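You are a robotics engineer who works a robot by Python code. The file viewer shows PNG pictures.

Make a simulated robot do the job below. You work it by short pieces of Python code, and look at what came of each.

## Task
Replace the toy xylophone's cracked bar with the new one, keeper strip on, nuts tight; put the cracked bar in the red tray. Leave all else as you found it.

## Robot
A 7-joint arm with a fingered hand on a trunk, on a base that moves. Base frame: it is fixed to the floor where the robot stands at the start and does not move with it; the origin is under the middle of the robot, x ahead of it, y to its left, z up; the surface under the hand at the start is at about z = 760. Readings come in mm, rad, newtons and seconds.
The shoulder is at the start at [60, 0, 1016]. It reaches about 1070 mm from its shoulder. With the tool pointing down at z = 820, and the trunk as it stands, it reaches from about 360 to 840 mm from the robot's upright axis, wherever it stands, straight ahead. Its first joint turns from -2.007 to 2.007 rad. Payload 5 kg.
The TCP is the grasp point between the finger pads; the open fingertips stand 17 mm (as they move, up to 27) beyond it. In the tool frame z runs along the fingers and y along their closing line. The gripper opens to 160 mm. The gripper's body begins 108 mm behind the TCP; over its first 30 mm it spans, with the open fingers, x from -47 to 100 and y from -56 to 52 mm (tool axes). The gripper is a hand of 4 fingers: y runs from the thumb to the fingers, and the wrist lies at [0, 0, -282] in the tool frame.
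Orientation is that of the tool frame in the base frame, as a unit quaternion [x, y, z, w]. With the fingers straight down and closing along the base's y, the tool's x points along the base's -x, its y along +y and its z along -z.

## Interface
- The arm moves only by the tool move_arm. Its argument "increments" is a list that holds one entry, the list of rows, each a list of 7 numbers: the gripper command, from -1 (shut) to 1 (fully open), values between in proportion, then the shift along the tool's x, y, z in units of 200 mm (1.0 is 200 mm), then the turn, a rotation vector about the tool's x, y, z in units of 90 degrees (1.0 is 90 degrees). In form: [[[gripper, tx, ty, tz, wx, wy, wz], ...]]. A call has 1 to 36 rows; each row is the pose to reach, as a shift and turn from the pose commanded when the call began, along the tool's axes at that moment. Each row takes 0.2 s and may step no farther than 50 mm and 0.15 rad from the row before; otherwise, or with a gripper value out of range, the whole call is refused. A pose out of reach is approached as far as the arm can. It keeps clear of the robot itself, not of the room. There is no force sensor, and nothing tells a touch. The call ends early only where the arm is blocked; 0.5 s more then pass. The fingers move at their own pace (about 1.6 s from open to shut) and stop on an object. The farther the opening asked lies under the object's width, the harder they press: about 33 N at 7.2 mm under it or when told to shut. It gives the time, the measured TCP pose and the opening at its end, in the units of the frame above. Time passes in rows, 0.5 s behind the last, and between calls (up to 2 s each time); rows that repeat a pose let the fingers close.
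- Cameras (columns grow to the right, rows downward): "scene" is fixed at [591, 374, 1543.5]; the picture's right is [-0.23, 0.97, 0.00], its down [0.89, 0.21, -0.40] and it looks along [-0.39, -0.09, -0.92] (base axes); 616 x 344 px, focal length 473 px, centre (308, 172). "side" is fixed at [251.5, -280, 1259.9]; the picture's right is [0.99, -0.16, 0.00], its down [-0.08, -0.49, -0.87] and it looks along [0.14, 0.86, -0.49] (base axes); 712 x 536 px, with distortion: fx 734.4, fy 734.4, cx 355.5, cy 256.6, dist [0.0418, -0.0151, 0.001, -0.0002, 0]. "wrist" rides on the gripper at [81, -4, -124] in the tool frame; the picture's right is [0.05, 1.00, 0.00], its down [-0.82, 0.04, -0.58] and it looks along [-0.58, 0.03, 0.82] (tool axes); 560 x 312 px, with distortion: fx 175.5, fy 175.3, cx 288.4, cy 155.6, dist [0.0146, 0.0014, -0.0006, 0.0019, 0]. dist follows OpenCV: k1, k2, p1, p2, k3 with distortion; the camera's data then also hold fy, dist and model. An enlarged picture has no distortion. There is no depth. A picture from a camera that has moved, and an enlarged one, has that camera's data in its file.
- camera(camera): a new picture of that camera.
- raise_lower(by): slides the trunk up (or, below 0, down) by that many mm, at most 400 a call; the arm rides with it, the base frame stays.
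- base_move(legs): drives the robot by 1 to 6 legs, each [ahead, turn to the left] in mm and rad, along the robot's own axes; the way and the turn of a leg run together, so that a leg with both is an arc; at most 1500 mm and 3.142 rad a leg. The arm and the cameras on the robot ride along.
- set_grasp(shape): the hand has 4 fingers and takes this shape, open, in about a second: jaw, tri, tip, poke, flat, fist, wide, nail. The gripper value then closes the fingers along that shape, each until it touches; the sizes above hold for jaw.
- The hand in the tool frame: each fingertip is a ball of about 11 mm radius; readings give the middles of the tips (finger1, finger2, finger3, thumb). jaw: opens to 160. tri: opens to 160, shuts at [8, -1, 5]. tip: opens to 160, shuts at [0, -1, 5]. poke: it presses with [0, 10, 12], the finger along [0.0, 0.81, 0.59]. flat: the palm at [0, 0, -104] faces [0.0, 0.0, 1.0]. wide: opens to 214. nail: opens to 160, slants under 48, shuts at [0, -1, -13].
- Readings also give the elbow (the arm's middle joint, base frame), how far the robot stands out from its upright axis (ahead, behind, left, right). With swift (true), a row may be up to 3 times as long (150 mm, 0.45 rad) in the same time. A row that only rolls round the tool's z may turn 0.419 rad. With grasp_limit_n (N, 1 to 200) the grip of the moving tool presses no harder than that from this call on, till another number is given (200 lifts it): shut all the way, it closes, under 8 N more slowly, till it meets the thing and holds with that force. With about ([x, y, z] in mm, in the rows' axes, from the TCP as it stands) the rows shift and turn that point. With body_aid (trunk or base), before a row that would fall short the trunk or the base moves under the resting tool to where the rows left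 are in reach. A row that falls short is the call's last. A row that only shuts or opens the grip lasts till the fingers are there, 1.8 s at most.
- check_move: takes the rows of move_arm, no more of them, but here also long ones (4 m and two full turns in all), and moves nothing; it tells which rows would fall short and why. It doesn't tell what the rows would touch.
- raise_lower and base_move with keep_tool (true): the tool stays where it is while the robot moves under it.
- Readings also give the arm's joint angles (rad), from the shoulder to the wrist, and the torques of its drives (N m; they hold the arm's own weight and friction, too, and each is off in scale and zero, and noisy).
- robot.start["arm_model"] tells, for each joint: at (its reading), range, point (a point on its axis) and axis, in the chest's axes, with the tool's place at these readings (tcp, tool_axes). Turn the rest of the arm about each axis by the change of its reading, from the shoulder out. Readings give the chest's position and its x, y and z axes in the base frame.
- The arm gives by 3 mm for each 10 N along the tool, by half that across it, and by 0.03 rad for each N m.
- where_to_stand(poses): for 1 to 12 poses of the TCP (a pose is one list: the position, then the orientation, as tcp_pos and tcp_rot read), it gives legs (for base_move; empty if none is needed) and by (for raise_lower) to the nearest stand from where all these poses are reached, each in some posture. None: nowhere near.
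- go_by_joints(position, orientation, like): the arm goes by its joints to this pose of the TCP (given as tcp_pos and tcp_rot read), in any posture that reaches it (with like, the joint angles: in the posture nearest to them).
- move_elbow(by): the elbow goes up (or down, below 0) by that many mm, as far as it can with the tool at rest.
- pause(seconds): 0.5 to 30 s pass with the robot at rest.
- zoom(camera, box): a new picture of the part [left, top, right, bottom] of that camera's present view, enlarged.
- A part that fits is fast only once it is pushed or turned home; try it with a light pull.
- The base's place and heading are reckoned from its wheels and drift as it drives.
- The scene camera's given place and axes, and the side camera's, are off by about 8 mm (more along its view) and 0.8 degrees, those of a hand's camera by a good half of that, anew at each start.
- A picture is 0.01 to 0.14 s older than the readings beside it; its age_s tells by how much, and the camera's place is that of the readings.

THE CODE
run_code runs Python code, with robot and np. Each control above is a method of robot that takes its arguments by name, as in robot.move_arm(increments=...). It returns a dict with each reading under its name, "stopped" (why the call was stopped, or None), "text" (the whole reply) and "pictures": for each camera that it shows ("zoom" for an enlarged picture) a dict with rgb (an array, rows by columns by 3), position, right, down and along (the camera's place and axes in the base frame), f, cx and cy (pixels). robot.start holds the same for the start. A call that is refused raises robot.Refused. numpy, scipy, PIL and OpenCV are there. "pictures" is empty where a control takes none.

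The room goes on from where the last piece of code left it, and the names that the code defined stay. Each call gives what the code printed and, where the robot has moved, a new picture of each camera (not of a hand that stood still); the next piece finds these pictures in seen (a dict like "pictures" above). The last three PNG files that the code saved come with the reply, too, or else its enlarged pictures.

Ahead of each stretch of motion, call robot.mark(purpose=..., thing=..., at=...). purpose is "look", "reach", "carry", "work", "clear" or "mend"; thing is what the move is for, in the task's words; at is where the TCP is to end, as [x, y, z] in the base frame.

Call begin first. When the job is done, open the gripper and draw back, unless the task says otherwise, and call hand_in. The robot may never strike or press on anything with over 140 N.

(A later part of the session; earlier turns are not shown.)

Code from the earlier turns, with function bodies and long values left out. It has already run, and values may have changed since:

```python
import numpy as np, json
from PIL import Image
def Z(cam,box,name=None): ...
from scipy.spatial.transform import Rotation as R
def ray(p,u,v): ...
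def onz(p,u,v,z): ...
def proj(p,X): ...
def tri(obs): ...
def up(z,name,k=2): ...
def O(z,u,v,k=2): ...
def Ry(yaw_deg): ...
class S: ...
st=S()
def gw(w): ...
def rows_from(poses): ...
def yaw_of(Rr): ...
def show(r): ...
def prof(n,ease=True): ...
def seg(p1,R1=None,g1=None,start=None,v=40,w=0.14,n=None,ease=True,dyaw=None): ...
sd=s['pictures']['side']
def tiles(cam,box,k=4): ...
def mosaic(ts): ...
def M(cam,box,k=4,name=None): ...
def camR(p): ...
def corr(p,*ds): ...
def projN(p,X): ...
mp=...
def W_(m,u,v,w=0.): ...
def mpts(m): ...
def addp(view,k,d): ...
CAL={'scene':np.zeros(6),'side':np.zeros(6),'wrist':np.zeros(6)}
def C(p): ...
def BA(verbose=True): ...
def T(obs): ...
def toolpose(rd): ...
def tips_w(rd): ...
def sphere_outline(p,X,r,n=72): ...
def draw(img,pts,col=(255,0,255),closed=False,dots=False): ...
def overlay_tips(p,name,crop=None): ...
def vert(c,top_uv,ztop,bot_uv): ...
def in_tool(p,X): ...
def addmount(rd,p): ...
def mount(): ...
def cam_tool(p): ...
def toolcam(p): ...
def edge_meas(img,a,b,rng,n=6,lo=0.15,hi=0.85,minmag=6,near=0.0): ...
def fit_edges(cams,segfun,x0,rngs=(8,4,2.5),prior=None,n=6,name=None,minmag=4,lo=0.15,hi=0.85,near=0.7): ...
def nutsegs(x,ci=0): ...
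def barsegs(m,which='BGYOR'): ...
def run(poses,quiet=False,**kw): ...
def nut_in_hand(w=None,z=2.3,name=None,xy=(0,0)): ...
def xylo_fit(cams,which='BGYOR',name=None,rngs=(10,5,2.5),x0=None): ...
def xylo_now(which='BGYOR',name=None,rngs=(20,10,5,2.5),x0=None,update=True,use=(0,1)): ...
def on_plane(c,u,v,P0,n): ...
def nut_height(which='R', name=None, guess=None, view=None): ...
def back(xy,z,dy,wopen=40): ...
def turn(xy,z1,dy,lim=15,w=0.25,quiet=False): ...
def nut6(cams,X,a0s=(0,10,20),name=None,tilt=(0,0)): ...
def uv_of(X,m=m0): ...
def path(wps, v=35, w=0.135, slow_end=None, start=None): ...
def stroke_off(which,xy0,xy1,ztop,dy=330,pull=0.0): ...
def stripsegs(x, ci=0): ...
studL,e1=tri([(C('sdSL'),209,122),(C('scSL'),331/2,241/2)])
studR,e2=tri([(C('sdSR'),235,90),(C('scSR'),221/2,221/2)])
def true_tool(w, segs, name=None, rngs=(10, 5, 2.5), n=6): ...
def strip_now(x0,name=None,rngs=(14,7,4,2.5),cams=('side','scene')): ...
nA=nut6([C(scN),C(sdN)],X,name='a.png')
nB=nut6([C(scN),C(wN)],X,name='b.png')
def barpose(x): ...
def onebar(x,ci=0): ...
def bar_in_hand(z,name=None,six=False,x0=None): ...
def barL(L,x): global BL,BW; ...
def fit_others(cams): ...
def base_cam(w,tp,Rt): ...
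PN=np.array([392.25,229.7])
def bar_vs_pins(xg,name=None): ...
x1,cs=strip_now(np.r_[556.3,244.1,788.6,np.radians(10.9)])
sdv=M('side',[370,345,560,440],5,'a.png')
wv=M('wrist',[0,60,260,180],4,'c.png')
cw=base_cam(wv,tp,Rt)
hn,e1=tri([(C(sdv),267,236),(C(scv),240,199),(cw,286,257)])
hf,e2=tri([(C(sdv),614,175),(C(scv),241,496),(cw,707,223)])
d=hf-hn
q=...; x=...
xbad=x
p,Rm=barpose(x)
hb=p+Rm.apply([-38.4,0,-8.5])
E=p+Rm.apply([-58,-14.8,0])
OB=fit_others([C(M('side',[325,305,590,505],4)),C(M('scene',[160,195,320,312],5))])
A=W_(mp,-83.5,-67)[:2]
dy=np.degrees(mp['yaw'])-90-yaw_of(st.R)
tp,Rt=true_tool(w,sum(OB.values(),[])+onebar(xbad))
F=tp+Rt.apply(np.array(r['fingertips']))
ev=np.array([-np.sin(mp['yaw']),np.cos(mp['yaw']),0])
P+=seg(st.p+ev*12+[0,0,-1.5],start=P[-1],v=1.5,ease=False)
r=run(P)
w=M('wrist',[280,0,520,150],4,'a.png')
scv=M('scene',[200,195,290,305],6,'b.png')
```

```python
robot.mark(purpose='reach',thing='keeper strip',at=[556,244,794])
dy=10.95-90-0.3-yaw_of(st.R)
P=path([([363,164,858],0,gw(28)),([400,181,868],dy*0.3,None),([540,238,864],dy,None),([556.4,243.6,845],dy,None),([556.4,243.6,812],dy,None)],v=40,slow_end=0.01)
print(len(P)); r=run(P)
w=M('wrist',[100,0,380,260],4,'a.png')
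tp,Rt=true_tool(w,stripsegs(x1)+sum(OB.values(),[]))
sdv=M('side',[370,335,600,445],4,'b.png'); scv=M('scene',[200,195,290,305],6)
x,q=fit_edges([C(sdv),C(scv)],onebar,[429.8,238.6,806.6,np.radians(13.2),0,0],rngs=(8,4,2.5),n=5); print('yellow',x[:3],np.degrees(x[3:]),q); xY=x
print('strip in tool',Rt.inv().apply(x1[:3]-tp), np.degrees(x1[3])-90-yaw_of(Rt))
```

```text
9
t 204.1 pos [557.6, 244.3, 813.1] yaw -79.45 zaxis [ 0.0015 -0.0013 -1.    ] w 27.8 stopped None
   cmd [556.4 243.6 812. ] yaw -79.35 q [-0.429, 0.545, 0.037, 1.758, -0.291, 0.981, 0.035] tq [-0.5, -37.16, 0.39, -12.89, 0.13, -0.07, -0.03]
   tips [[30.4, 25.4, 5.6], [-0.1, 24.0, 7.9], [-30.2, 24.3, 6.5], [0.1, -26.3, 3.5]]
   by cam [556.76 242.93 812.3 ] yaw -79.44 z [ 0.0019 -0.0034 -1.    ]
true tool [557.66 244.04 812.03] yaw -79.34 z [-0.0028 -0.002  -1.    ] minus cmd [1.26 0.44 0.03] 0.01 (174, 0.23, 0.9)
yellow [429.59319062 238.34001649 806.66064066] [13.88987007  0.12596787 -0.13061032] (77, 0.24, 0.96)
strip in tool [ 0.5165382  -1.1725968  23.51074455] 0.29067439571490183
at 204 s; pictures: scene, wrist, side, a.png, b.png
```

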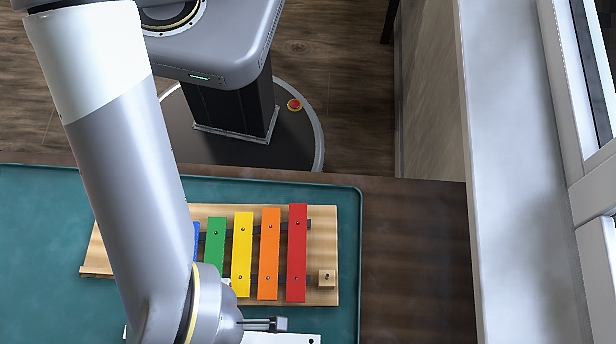

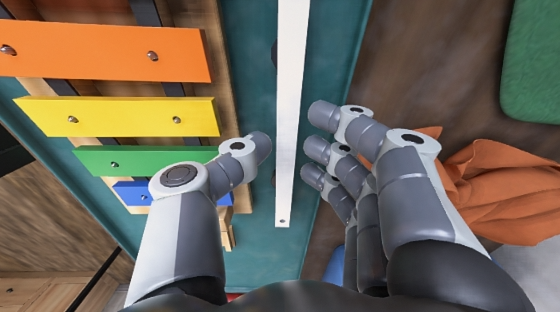

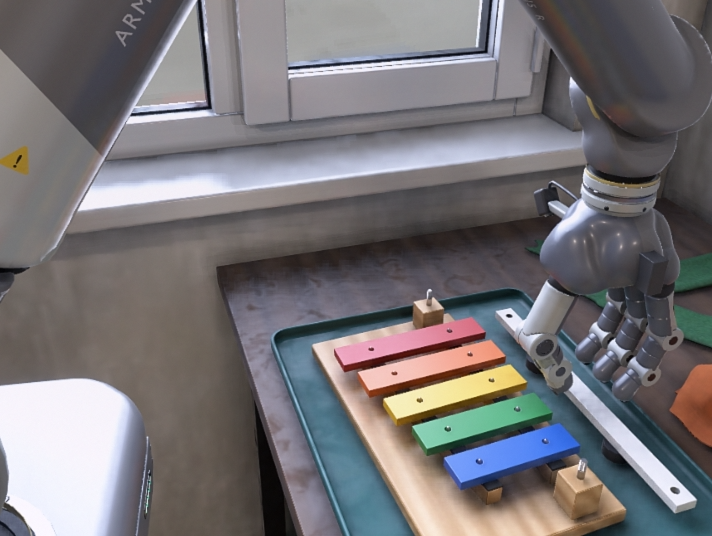

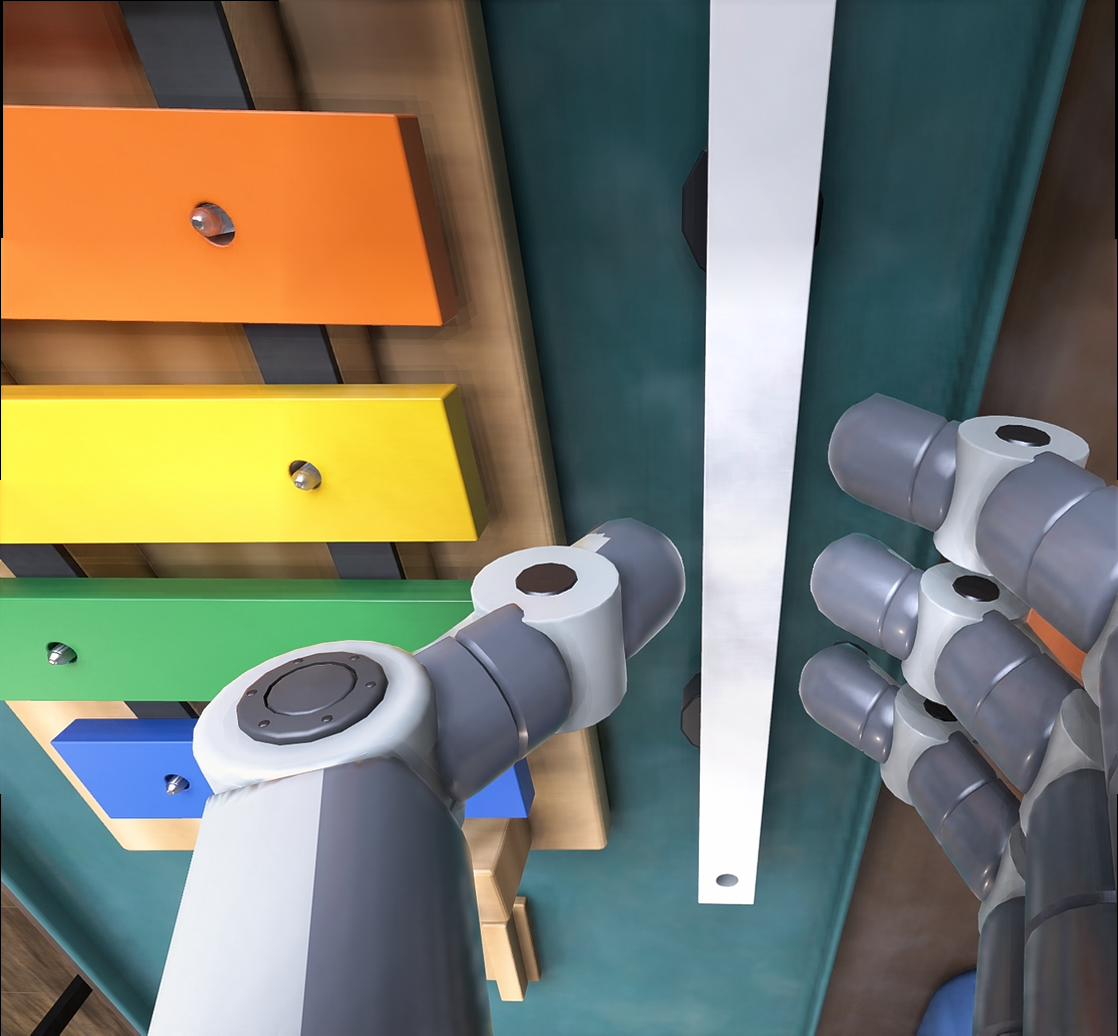

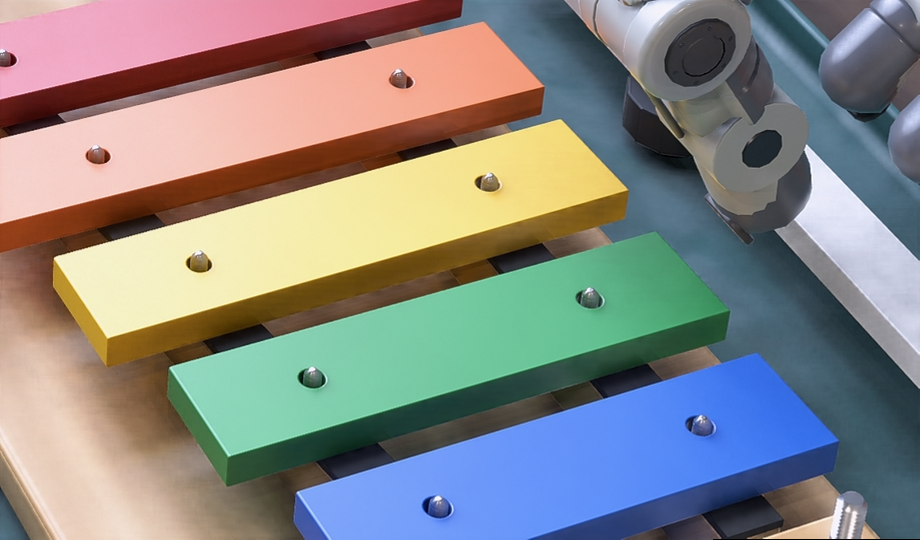

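```python
r=run(seg(st.p+st.R.apply([0.5,-0.9,17.6]),dyaw=0.3,v=8),quiet=True)
w=M('wrist',[100,0,380,260],4); tp,Rt=true_tool(w,stripsegs(x1)+sum(OB.values(),[])); d=Rt.inv().apply(x1[:3]-tp); print('strip in tool',d)
if 4.5<d[2]<7.2:
    r=run([(gw(10),st.p,st.R)],grasp_limit_n=12,quiet=True); print(r['gripper_width'],r['fingertips'])
    robot.mark(purpose='carry',thing='keeper strip',at=[467,247,826])
    SM=(studL+studR)/2; SA=np.degrees(np.arctan2(*(studL-studR)[1::-1]))-90; print(SM,SA)
    dy=SA-90-0.4-yaw_of(st.R)
    P=path([(st.p+[0,0,30],0,None),([545,244.5,852],0.2*dy,None),([474,247,858],dy,None),([467.3,247,850],dy,None)],v=22,slow_end=0.01)
    print(len(P)); r=run(P)
    x2,cs=strip_now(np.r_[467.3,247.1,843.5,np.radians(SA)])
    sdv=M('side',[390,250,640,510],4,'a.png')
```

```text
true tool [556.26 244.75 793.8 ] yaw -78.74 z [ 0.0013 -0.0016 -1.    ] minus cmd [ 0.84  0.82 -0.6 ] 0.31 (152, 0.06, 0.94)
strip in tool [-0.45905471 -0.01495763  5.28490977]
16.3 [[30.4, 18.8, 6.0], [0.2, 17.5, 5.9], [-29.9, 17.8, 5.9], [-0.5, -21.4, 4.3]]
[467.3  247.15 830.1 ] 13.225897739154576
8
t 208.2 pos [466.7, 247.6, 850.2] yaw -77.41 zaxis [-0.0025 -0.0031 -1.    ] w 16.4 stopped None
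   cmd [467.3 247.  850. ] yaw -77.17 q [-0.487, 0.326, 0.07, 1.991, -0.288, 0.969, 0.096] tq [0.06, -28.47, 0.18, -13.31, 0.08, 0.05, -0.07]
   tips [[30.4, 18.8, 6.0], [-0.5, 18.0, 7.5], [-29.9, 17.8, 5.9], [-0.1, -19.5, 3.7]]
   by cam [467.63 246.61 850.74] yaw -77.33 z [-0.0022 -0.0024 -1.    ]
strip [466.08 246.45 845.27] [11.91 -0.17  1.07] (126, 0.18, 0.95)
at 208 s; pictures: scene, wrist, side, a.png
```

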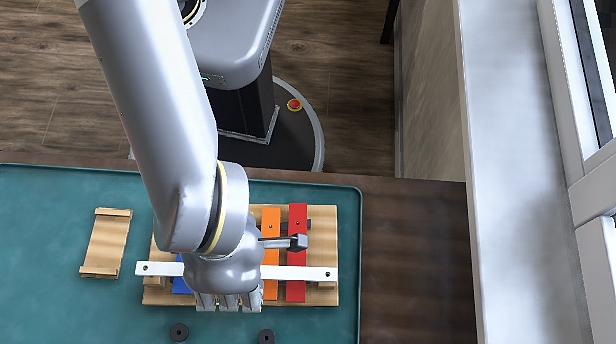

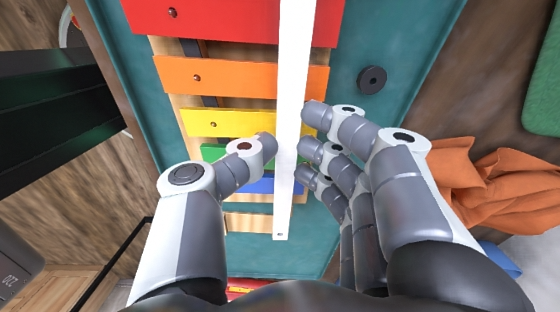

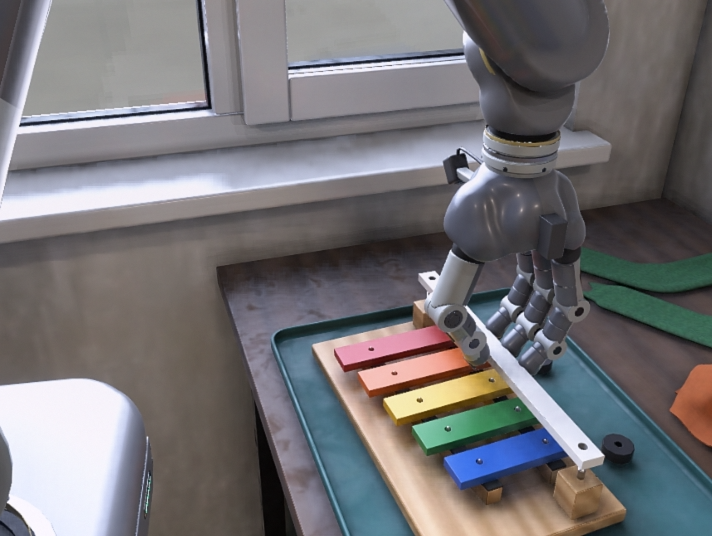

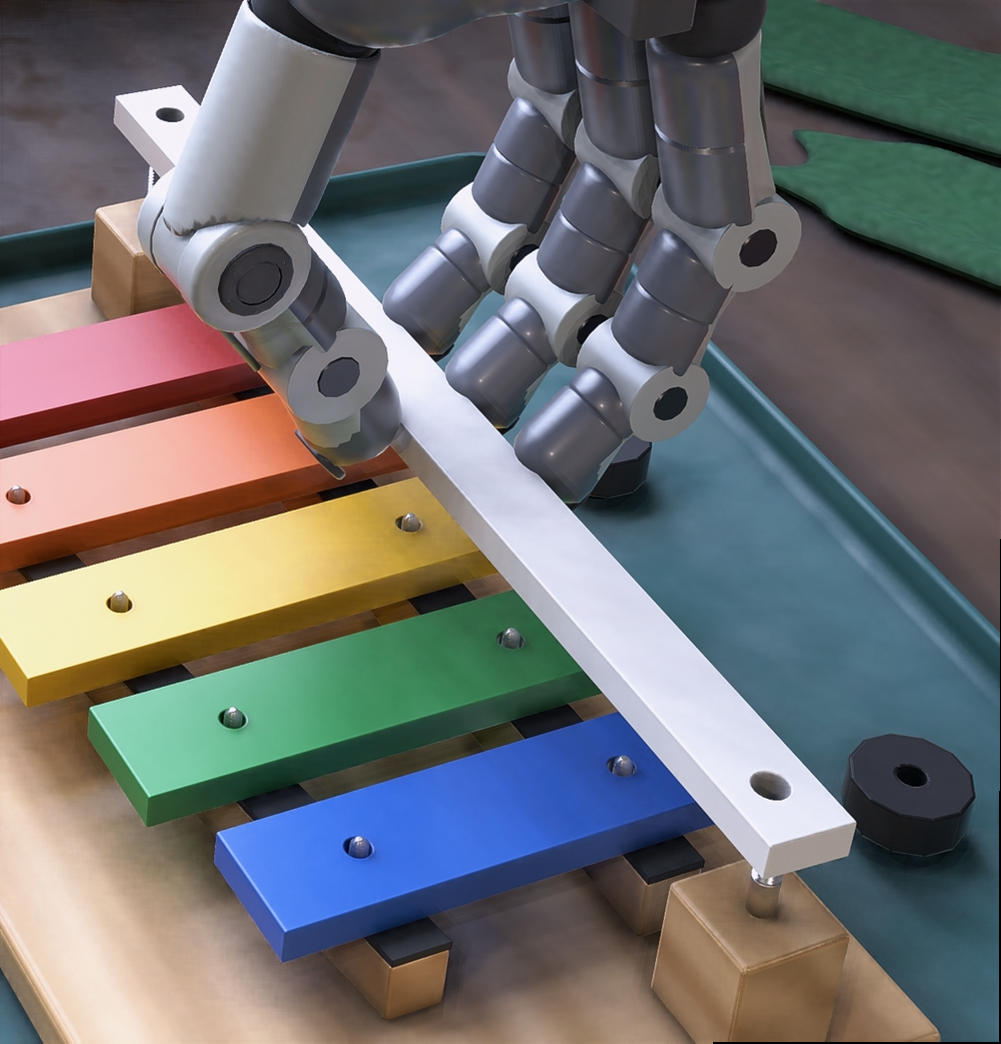

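```python
def holes_vs_studs(x):
    Rm=R.from_euler('z',x[3])*R.from_rotvec([x[4],x[5],0]); c=x[:3]+Rm.apply([0.07,-0.37,-8.2])
    a,b=c+Rm.apply([0,134.9,0]),c+Rm.apply([0,-134.9,0]); print('stud minus hole  L',(studL-a).round(2),'R',(studR-b).round(2)); return studL-a,studR-b
holes_vs_studs(x2)
r=run(seg(st.p+[1.1,1.0,-5],dyaw=1.3,n=2),quiet=True)
x2,cs=strip_now(x2+[1.1,1,-5,np.radians(1.3),0,0]); a,b=holes_vs_studs(x2)
```

```text
stud minus hole  L [-1.73  0.16 -6.58] R [ 4.18  2.05 -7.37]
strip [467.34 246.85 839.58] [13.32 -0.18  1.2 ] (129, 0.22, 0.95)
stud minus hole  L [ 0.26  0.49 -0.85] R [-0.32  0.92 -1.72]
at 209 s; pictures: scene, wrist, side, 980_zoom.png, 981_zoom.png, 982_zoom.png
```

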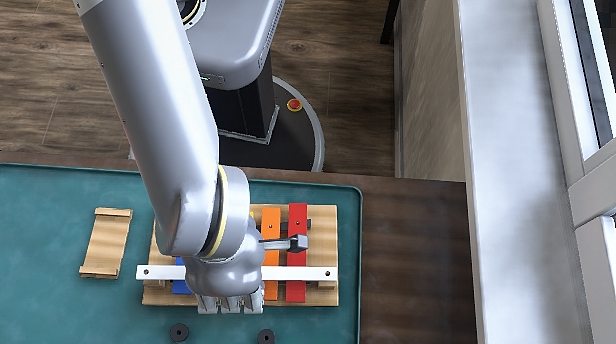

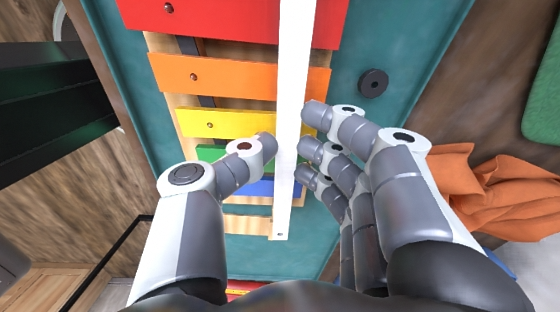

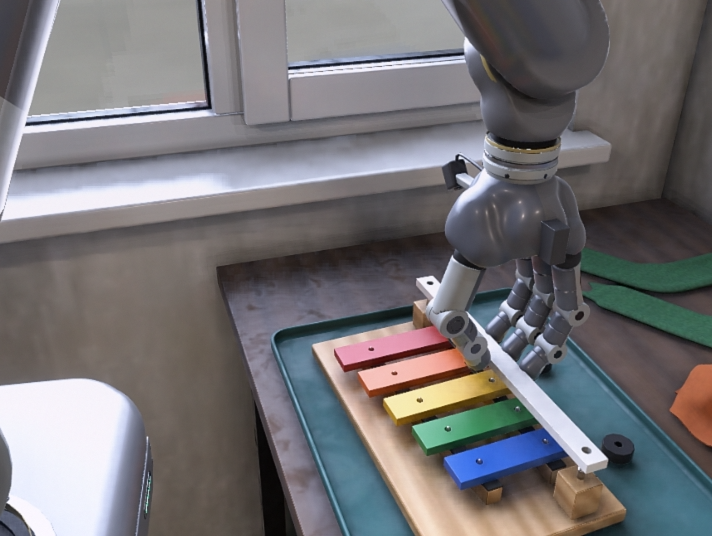

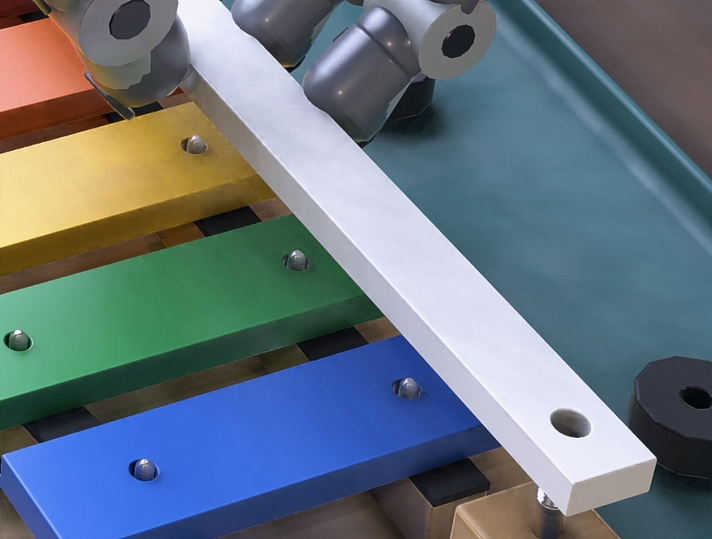

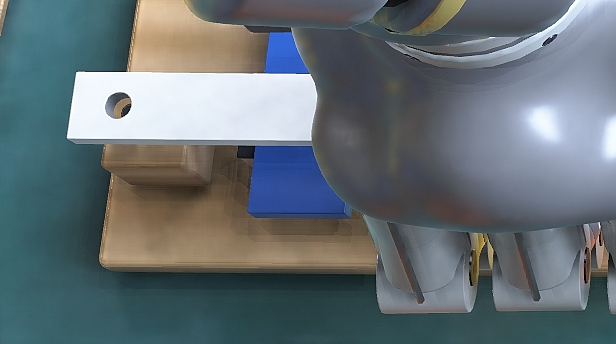

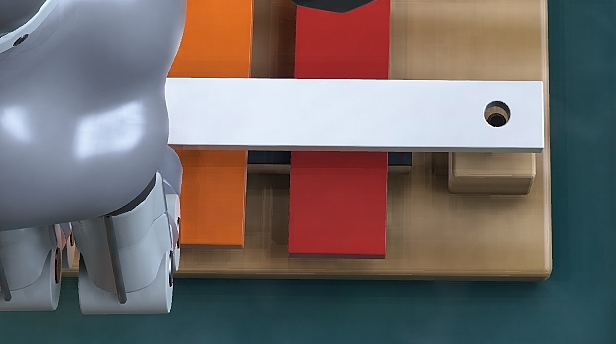

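```python
P=seg(st.p+[0,0.6,-0.5],n=1); P+=seg(st.p+[0,0.6,-8],start=P[-1],v=2.5,ease=False)
r=run(P,quiet=True)
x2,cs=strip_now(x2+[0,0.6,-8,0,0,0]); a,b=holes_vs_studs(x2)
if a[2]>5 and b[2]>5:
    dz=820.2-x2[2]
    r=run(seg(st.p+[0,0,dz],v=4,ease=False))
    x2,cs=strip_now(x2+[0,0,dz,0,0,0]); a,b=holes_vs_studs(x2)
sdv=M('side',[390,250,640,510],4,'a.png')
```

```text
strip [466.44 248.13 831.54] [13.26 -0.1   1.16] (128, 0.22, 0.94)
stud minus hole  L [ 1.02 -0.83  7.  ] R [ 0.71 -0.33  6.52]
t 211.3 pos [467.3, 247.2, 825.5] yaw -76.03 zaxis [-0.0025 -0.0032 -1.    ] w 16.3 stopped None
   cmd [468.4 248.6 825.7] yaw -75.87 q [-0.483, 0.368, 0.073, 2.005, -0.276, 0.901, 0.098] tq [-0.5, -29.05, -0.02, -11.55, 0.05, 0.05, 0.01]
   tips [[30.4, 18.8, 6.0], [0.0, 17.4, 5.8], [-29.9, 17.8, 5.9], [-0.2, -21.3, 4.1]]
   by cam [466.78 247.85 826.01] yaw -76.05 z [-0.0019 -0.002  -1.    ]
strip [467.17 247.47 820.89] [13.36  0.31  1.16] (131, 0.22, 0.92)
stud minus hole  L [ 0.52 -0.18 16.69] R [-0.22  0.22 18.13]
at 211 s; pictures: scene, wrist, side, a.png
```

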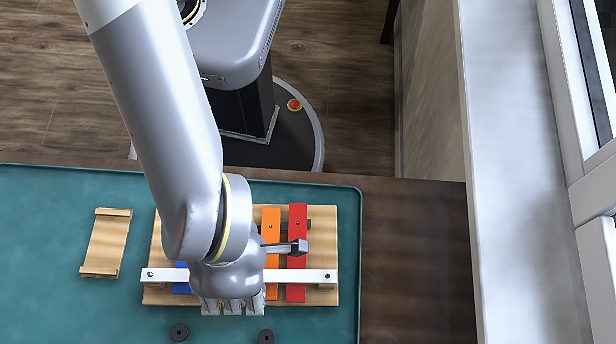

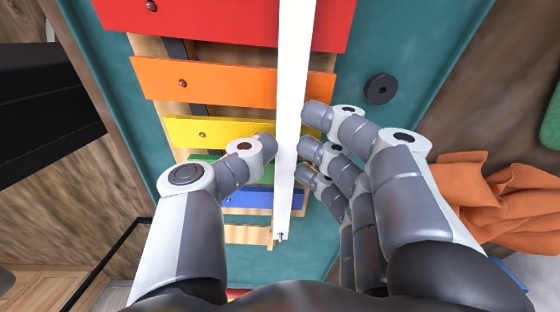

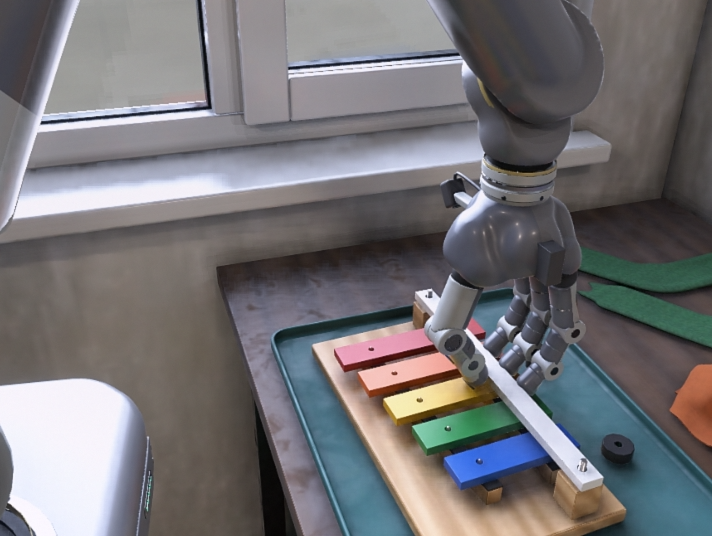

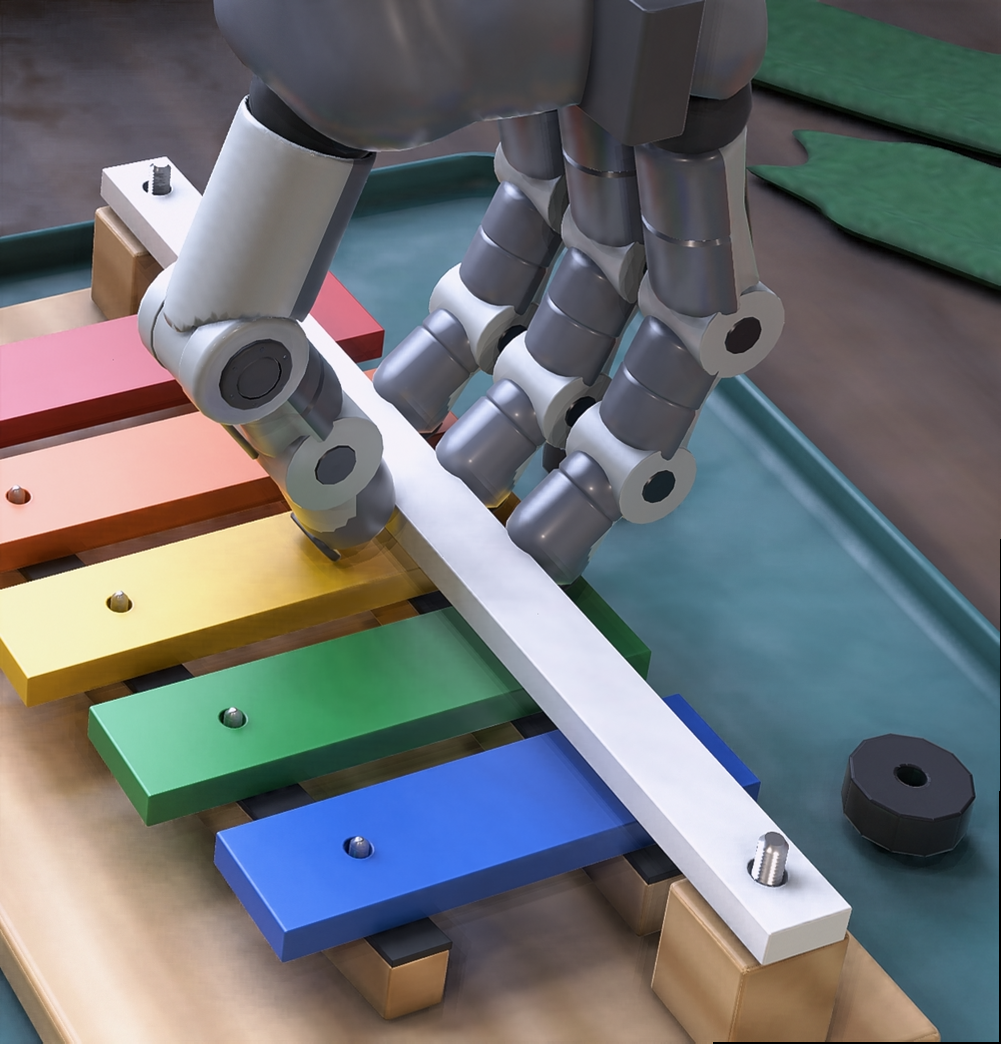

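```python
scN=M('scene',[160,290,285,344],6); wN=M('wrist',[350,55,410,120],6); sdN=M('side',[590,420,650,475],6)
nA=nut6([C(scN),C(sdN)],nA[:3]); nB=nut6([C(scN),C(wN)],nB[:3])
robot.mark(purpose='clear',thing='keeper strip',at=[480,258,868])
r=run([(gw(28),st.p,st.R)],quiet=True)
r=run(path([(st.p+[0,0,22],0,None),([482,259,868],8,gw(45))],v=25),quiet=True)
robot.mark(purpose='reach',thing='left nut',at=[542,309,783])
r=robot.set_grasp(shape='tip'); st.g=1.0
dy=10.5-yaw_of(st.R)
P=path([([530,298,866],dy*0.8,gw(42)),([*nB[:2],850],dy,gw(42))],v=25,w=0.13)
P=[(gw(42) if i>=1 else g,p,Rr) for i,(g,p,Rr) in enumerate(P)]
print(len(P)); r=run(P)
x2,cs=strip_now(np.r_[467.15,247.5,819.4,np.radians(13.2)]); a,b=holes_vs_studs(x2)
sdv=M('side',[390,250,640,510],3,'a.png')
```

```text
nut [565.79 176.6  780.03] ang 23.9 tilt [-1.3  0.5] (72, 0.25, 0.92)
nut [541.74 308.41 778.79] ang 24.9 tilt [ 0.8 -1.9] (61, 0.19, 0.98)
12
t 217.5 pos [539.4, 309.9, 849.4] yaw 10.33 zaxis [-0.0018 -0.0022 -1.    ] w 42.0 stopped None
   cmd [541.7 308.4 850. ] yaw 10.50 q [-0.333, 0.552, 0.316, 1.665, -0.508, 1.121, -1.333] tq [0.26, -35.7, 2.64, -13.88, 0.22, 0.09, -0.05]
   tips [[29.7, 123.5, -14.0], [0.6, 29.1, 5.8], [-30.0, 121.3, -11.6], [-0.2, -34.1, 4.8]]
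   by cam [541.75 308.93 848.29] yaw 10.41 z [-0.001  -0.0019 -1.    ]
strip [466.76 247.22 819.44] [13.29 -0.03 -0.24] (128, 0.03, 0.97)
stud minus hole  L [ 0.56  0.03 18.93] R [ 0.15  0.51 18.78]
at 217 s; pictures: scene, wrist, side, a.png
```

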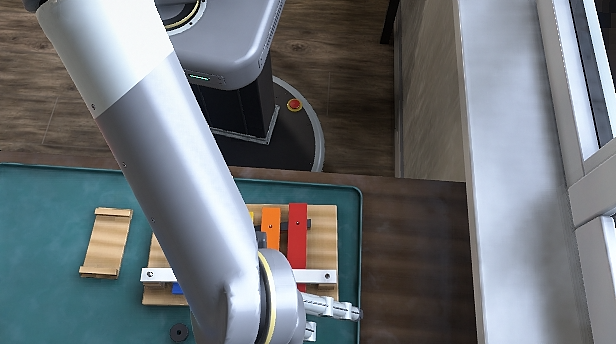

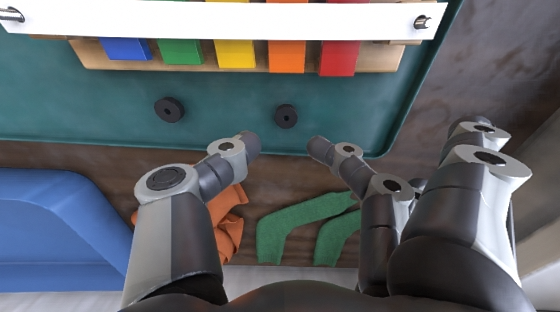

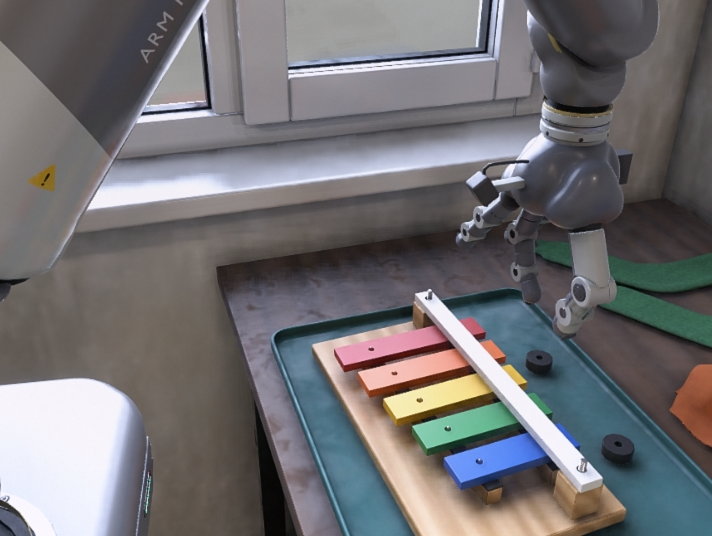

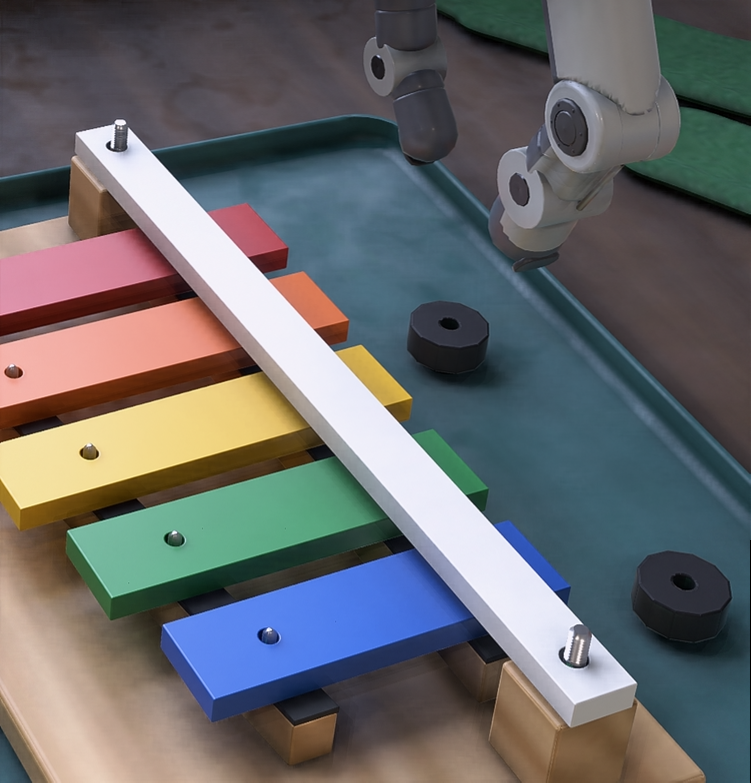

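```python
sdB=M('side',[510,335,570,390],6); nB=nut6([C(scN),C(sdB)],nB[:3]+[0,0,1.3])
r=run(seg([nB[0]+0.3,nB[1]-0.6,796],v=25),quiet=True); print(r['tcp_pos'],st.ct[0])
zt=(r['tcp_pos'][2]+st.ct[0][2])/2
w=M('wrist',[240,105,335,175],6); x=nut_in_hand(w,z=zt-780.2,name='a.png')
```

```text
nut [541.63 308.81 780.15] ang 23.9 tilt [-1.5 -0.5] (61, 0.29, 1.0)
[541.9, 308.7, 793.6] [543.60335327 307.97493625 794.57249179]
nut in hand [ 1.06  0.07 12.91] at z [ 0.49  0.12 13.89] ang 16.0 (36, 0.23, 0.94)
at 219 s; pictures: scene, wrist, side, a.png
```

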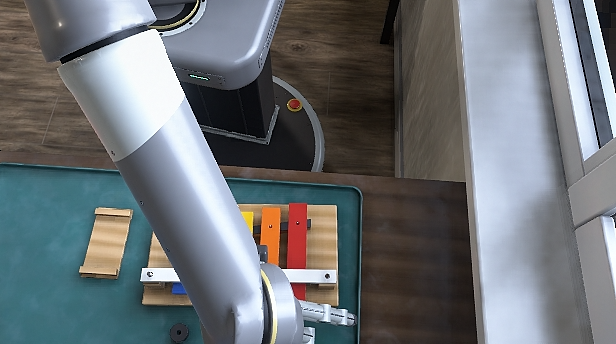

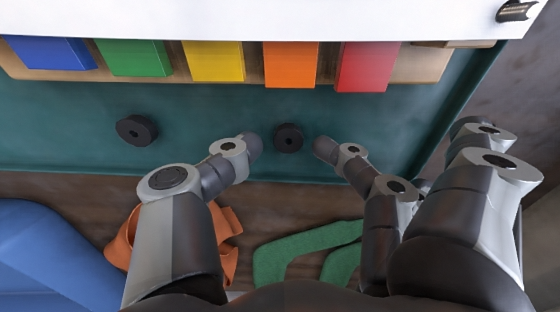

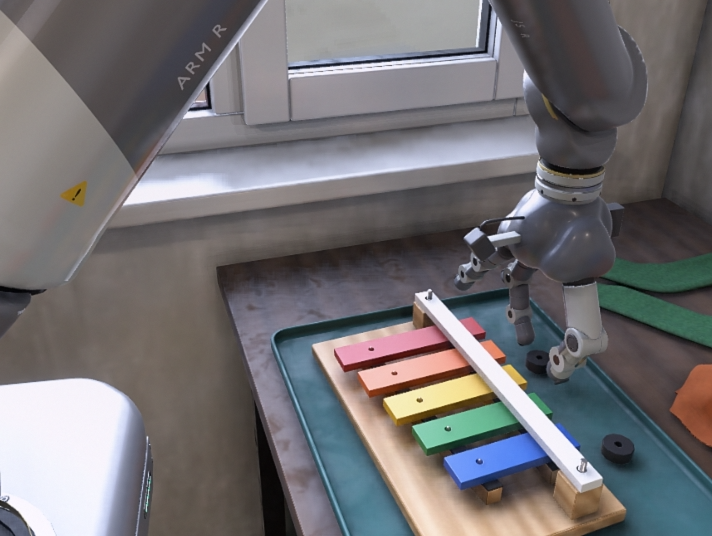

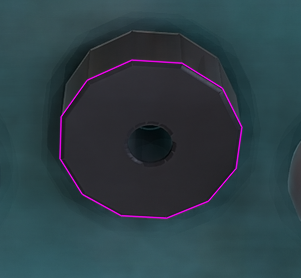

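```python
r=run(seg(st.p+st.R.apply([0.4,0.3,11.2]),dyaw=-0.8,g1=gw(38),v=6),quiet=True); print(r['tcp_pos'],st.ct[0]); x=nut_in_hand(z=2.7)
r=run([(gw(18),st.p,st.R)],grasp_limit_n=15,quiet=True); print(r['gripper_width'],r['fingertips'])
robot.mark(purpose='carry',thing='left nut',at=[436.5,378.2,843])
dy=102.5-yaw_of(st.R)
P=path([(st.p+[0,0,50],0,None),([515,326,866],dy*0.2,None),([442,375,868],dy*0.97,None),([437.3,378.0,854],dy,None)],v=30,slow_end=0.01)
print(len(P)); r=run(P)
def nut_over(which,zg,name=None,stud=None):
    N=np.r_[(studL if which=='L' else studR)[:2],zg]
    uv=proj(corr(sd,CAL['side']),N); v=M('side',[uv[0]-55,uv[1]-35,uv[0]+55,uv[1]+55],6)
    wb=M('wrist',[150,0,450,290],4); w=M('wrist',[240,115,335,180],6)
    tp,Rt=true_tool(wb,stripsegs(x2)+sum(OB.values(),[])+onebar(xY)); cw=base_cam(w,tp,Rt)
    x=nut6([C(v),cw],N,name=name)
    ax=R.from_rotvec([x[4],x[5],0]).apply([0,0,1]); bot=x[:3]-16.2*ax
    print('nut bottom',bot.round(2),'stud minus nut bottom',((studL if which=='L' else studR)-bot).round(2),'nut in tool',Rt.inv().apply(x[:3]-tp).round(2))
    Image.fromarray(v['rgb']).save('b.png'); return x,v,w
xn_,v,w=nut_over('L',850.5,'a.png')
```

```text
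[539.4, 307.9, 783.0] [540.74815734 308.03260219 783.59104526]
nut in hand [-0.93 -1.23  2.77] at z [-0.88 -1.24  2.7 ] ang 15.3 (36, 0.24, 0.92)
23.7 [[30.3, 109.1, -1.6], [0.0, 20.8, 6.4], [-30.0, 109.1, -2.4], [-0.5, -23.8, 3.8]]
16
t 224.5 pos [436.6, 380.1, 853.0] yaw 102.50 zaxis [-0.0038 -0.0047 -1.    ] w 23.6 stopped None
   cmd [437.3 378.  854. ] yaw 102.50 q [-0.262, 0.538, 0.679, 1.792, -0.71, 1.126, -2.555] tq [-0.63, -31.7, 4.92, -13.05, 0.15, 0.29, -0.01]
   tips [[29.6, 99.9, 3.2], [0.0, 20.8, 6.4], [-30.3, 102.8, 1.9], [-0.5, -23.8, 3.8]]
   by cam [435.59 379.99 853.62] yaw 102.59 z [-0.0051 -0.0063 -1.    ]
true tool [434.44 378.55 852.32] yaw 102.57 z [-0.0048 -0.0012 -1.    ] minus cmd [-2.86  0.55 -1.68] 0.07 (101, 0.24, 0.8)
nut [435.12 379.61 850.29] ang 29.5 tilt [-3.2  2. ] (56, 0.4, 0.96)
nut bottom [434.57 378.71 834.12] stud minus nut bottom [ 1.93 -0.51 -4.02] nut in tool [-0.89 -0.9   2.03]
at 224 s; pictures: scene, wrist, side, a.png, b.png
```

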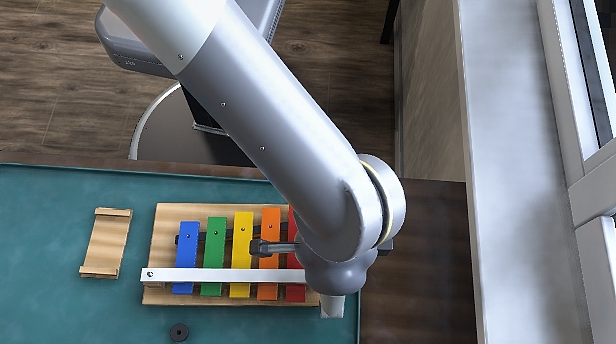

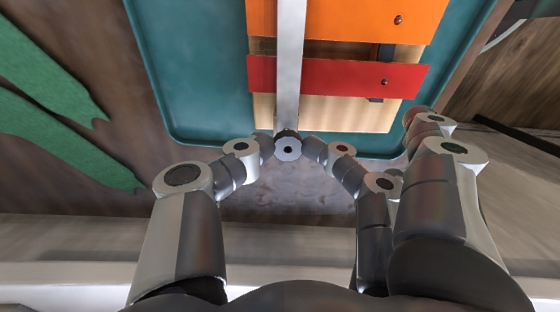

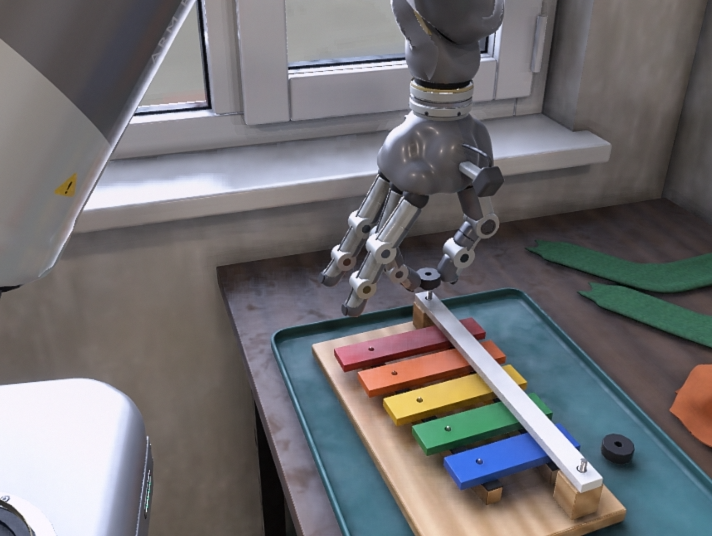

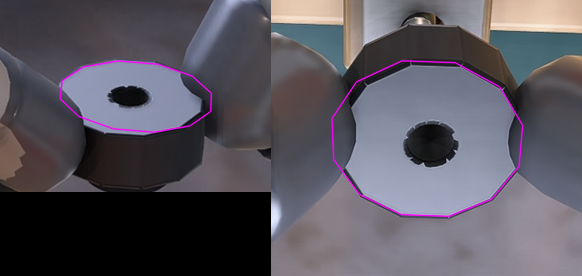

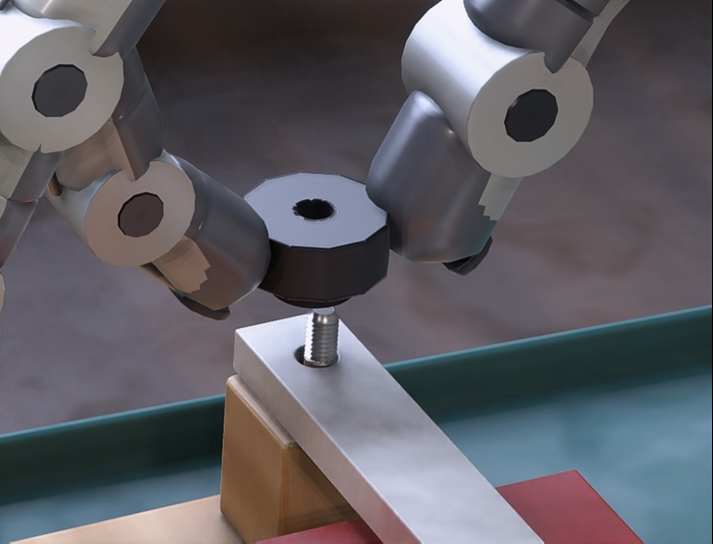

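```python
Image.fromarray(M('wrist',[235,85,345,190],6)['rgb']).save('a.png')
def hole_centre(p,X,r=3.35,name=None):
    # fit the hole's rim (a level circle) in one calibrated picture, at the height of X
    n=p.get('up',np.array([0,0,1.])); a=np.arange(17)*np.pi/8
    def sf(x,ci):
        Pn=np.c_[x[0]+x[2]*np.cos(a),x[1]+x[2]*np.sin(a),0*a+X[2]]; return np.stack([Pn[:-1],Pn[1:]],1)
    x,q=fit_edges([p],sf,[X[0],X[1],r],rngs=(6,4,3),n=2,lo=.3,hi=.7,prior=[3,3,.3],name=name,minmag=2)
    return projN(p,[x[0],x[1],X[2]])[0],x[2],q
c=C(v); X=onz(c,314,209,850.3); uv,rr,q=hole_centre(c,X,name='c.png'); print(uv,rr,q)
tc=toolcam(w); uw,rr,q=hole_centre(tc,np.array([-0.9,-1.2,2.5])); print(uw,rr,q)
for z in (849.5,850.3,851): print(z,onz(c,*uv,z).round(2))
print(onz(tc,*uw,2.5))
```

```text
[313.67490697 209.2730624 ] 3.6192442766801065 (32, 0.25, 0.88)
[285.24623578 206.88474152] 3.603617852335116 (32, 0.84, 0.59)
849.5 [434.15 380.99 849.5 ]
850.3 [433.79 379.69 850.3 ]
851 [433.48 378.55 851.  ]
[-1.36529601 -0.65881313  2.5       ]
at 224 s; pictures: a.png, c.png
```

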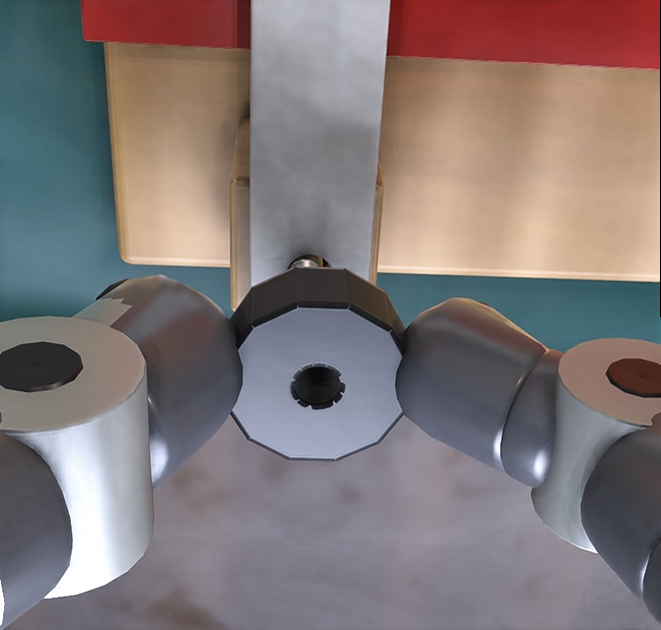

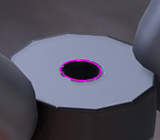

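```python
nt=np.array([-1.3,-0.8,2.5])
def nutpath(dn,dyaw,nt,**kw):
    # move the held nut's centre by dn while turning about it
    c0=st.p+st.R.apply(nt); P=seg(c0+dn,dyaw=dyaw,start=(st.g,c0,st.R),**kw)
    return [(g,c-Rr.apply(nt),Rr) for g,c,Rr in P]
r=run(nutpath(np.array([2.4,-1.8,-1.0]),-45,nt,w=0.14))
def nut_over2(which,zg,ntg):
    S_=studL if which=='L' else studR; N=np.r_[S_[:2],zg]
    uv=proj(corr(sd,CAL['side']),N); v=M('side',[uv[0]-55,uv[1]-35,uv[0]+55,uv[1]+55],6)
    wb=M('wrist',[120,0,480,290],4); w=M('wrist',[225,80,355,190],6)
    tp,Rt=true_tool(wb,stripsegs(x2)+sum(OB.values(),[])+onebar(xY)); cw=base_cam(w,tp,Rt); c=C(v)
    uw,rr,q=hole_centre(toolcam(w),np.array(ntg)); Xw=tp+Rt.apply(onz(toolcam(w),*uw,ntg[2]))
    uv,rr2,q2=hole_centre(c,Xw)
    X,e=tri([(c,*uv),(cw,*uw)]); print('nut top',X,e,'from wrist alone',Xw.round(2),'stud minus nut',(S_-X)[:2].round(2),'in tool',Rt.inv().apply(X-tp).round(2),q,q2)
    ims=[]
    for p,u in ((c,uv),(cw,uw)):
        img=p['rgb'].copy(); draw(img,[u],dots=True)
        draw(img,projN(p,np.array([np.r_[S_[:2],819.4],np.r_[S_[:2],X[2]]])),(0,255,0)); draw(img,projN(p,np.array([np.r_[S_[:2],819.4],S_,np.r_[S_[:2],X[2]]])),(0,255,0),dots=True); ims.append(img)
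    H=max(i.shape[0] for i in ims); Image.fromarray(np.hstack([np.pad(i,((0,H-i.shape[0]),(0,0),(0,0))) for i in ims])).save('a.png')
    return X,v,w
X,v,w=nut_over2('L',849.3,nt)
```

```text
t 226.6 pos [437.5, 376.6, 850.9] yaw 57.54 zaxis [ 0.0002 -0.0045 -1.    ] w 23.6 stopped None
   cmd [438.8 377.  853. ] yaw 57.50 q [-0.363, 0.497, 0.532, 1.799, -0.604, 1.087, -1.836] tq [-0.42, -31.89, 3.91, -12.75, 0.17, -0.03, -0.06]
   tips [[29.6, 99.9, 3.2], [0.0, 20.8, 6.4], [-30.3, 102.8, 1.9], [-0.5, -23.8, 3.8]]
   by cam [437.89 376.55 852.76] yaw 57.56 z [ 0.001  -0.0026 -1.    ]
true tool [440.3  377.1  852.24] yaw 57.79 z [-0.0631 -0.0004 -0.998 ] minus cmd [ 1.47  0.12 -0.76] 0.29 (75, 0.29, 0.81)
nut top [440.4 378.6 849. ] [0.9, 0.9] from wrist alone [441.11 378.1  849.68] stud minus nut [-3.9 -0.4] in tool [-1.43  0.54  3.22] (32, 0.25, 0.97) (26, 0.56, 0.65)
at 227 s; pictures: scene, wrist, side, a.png
```

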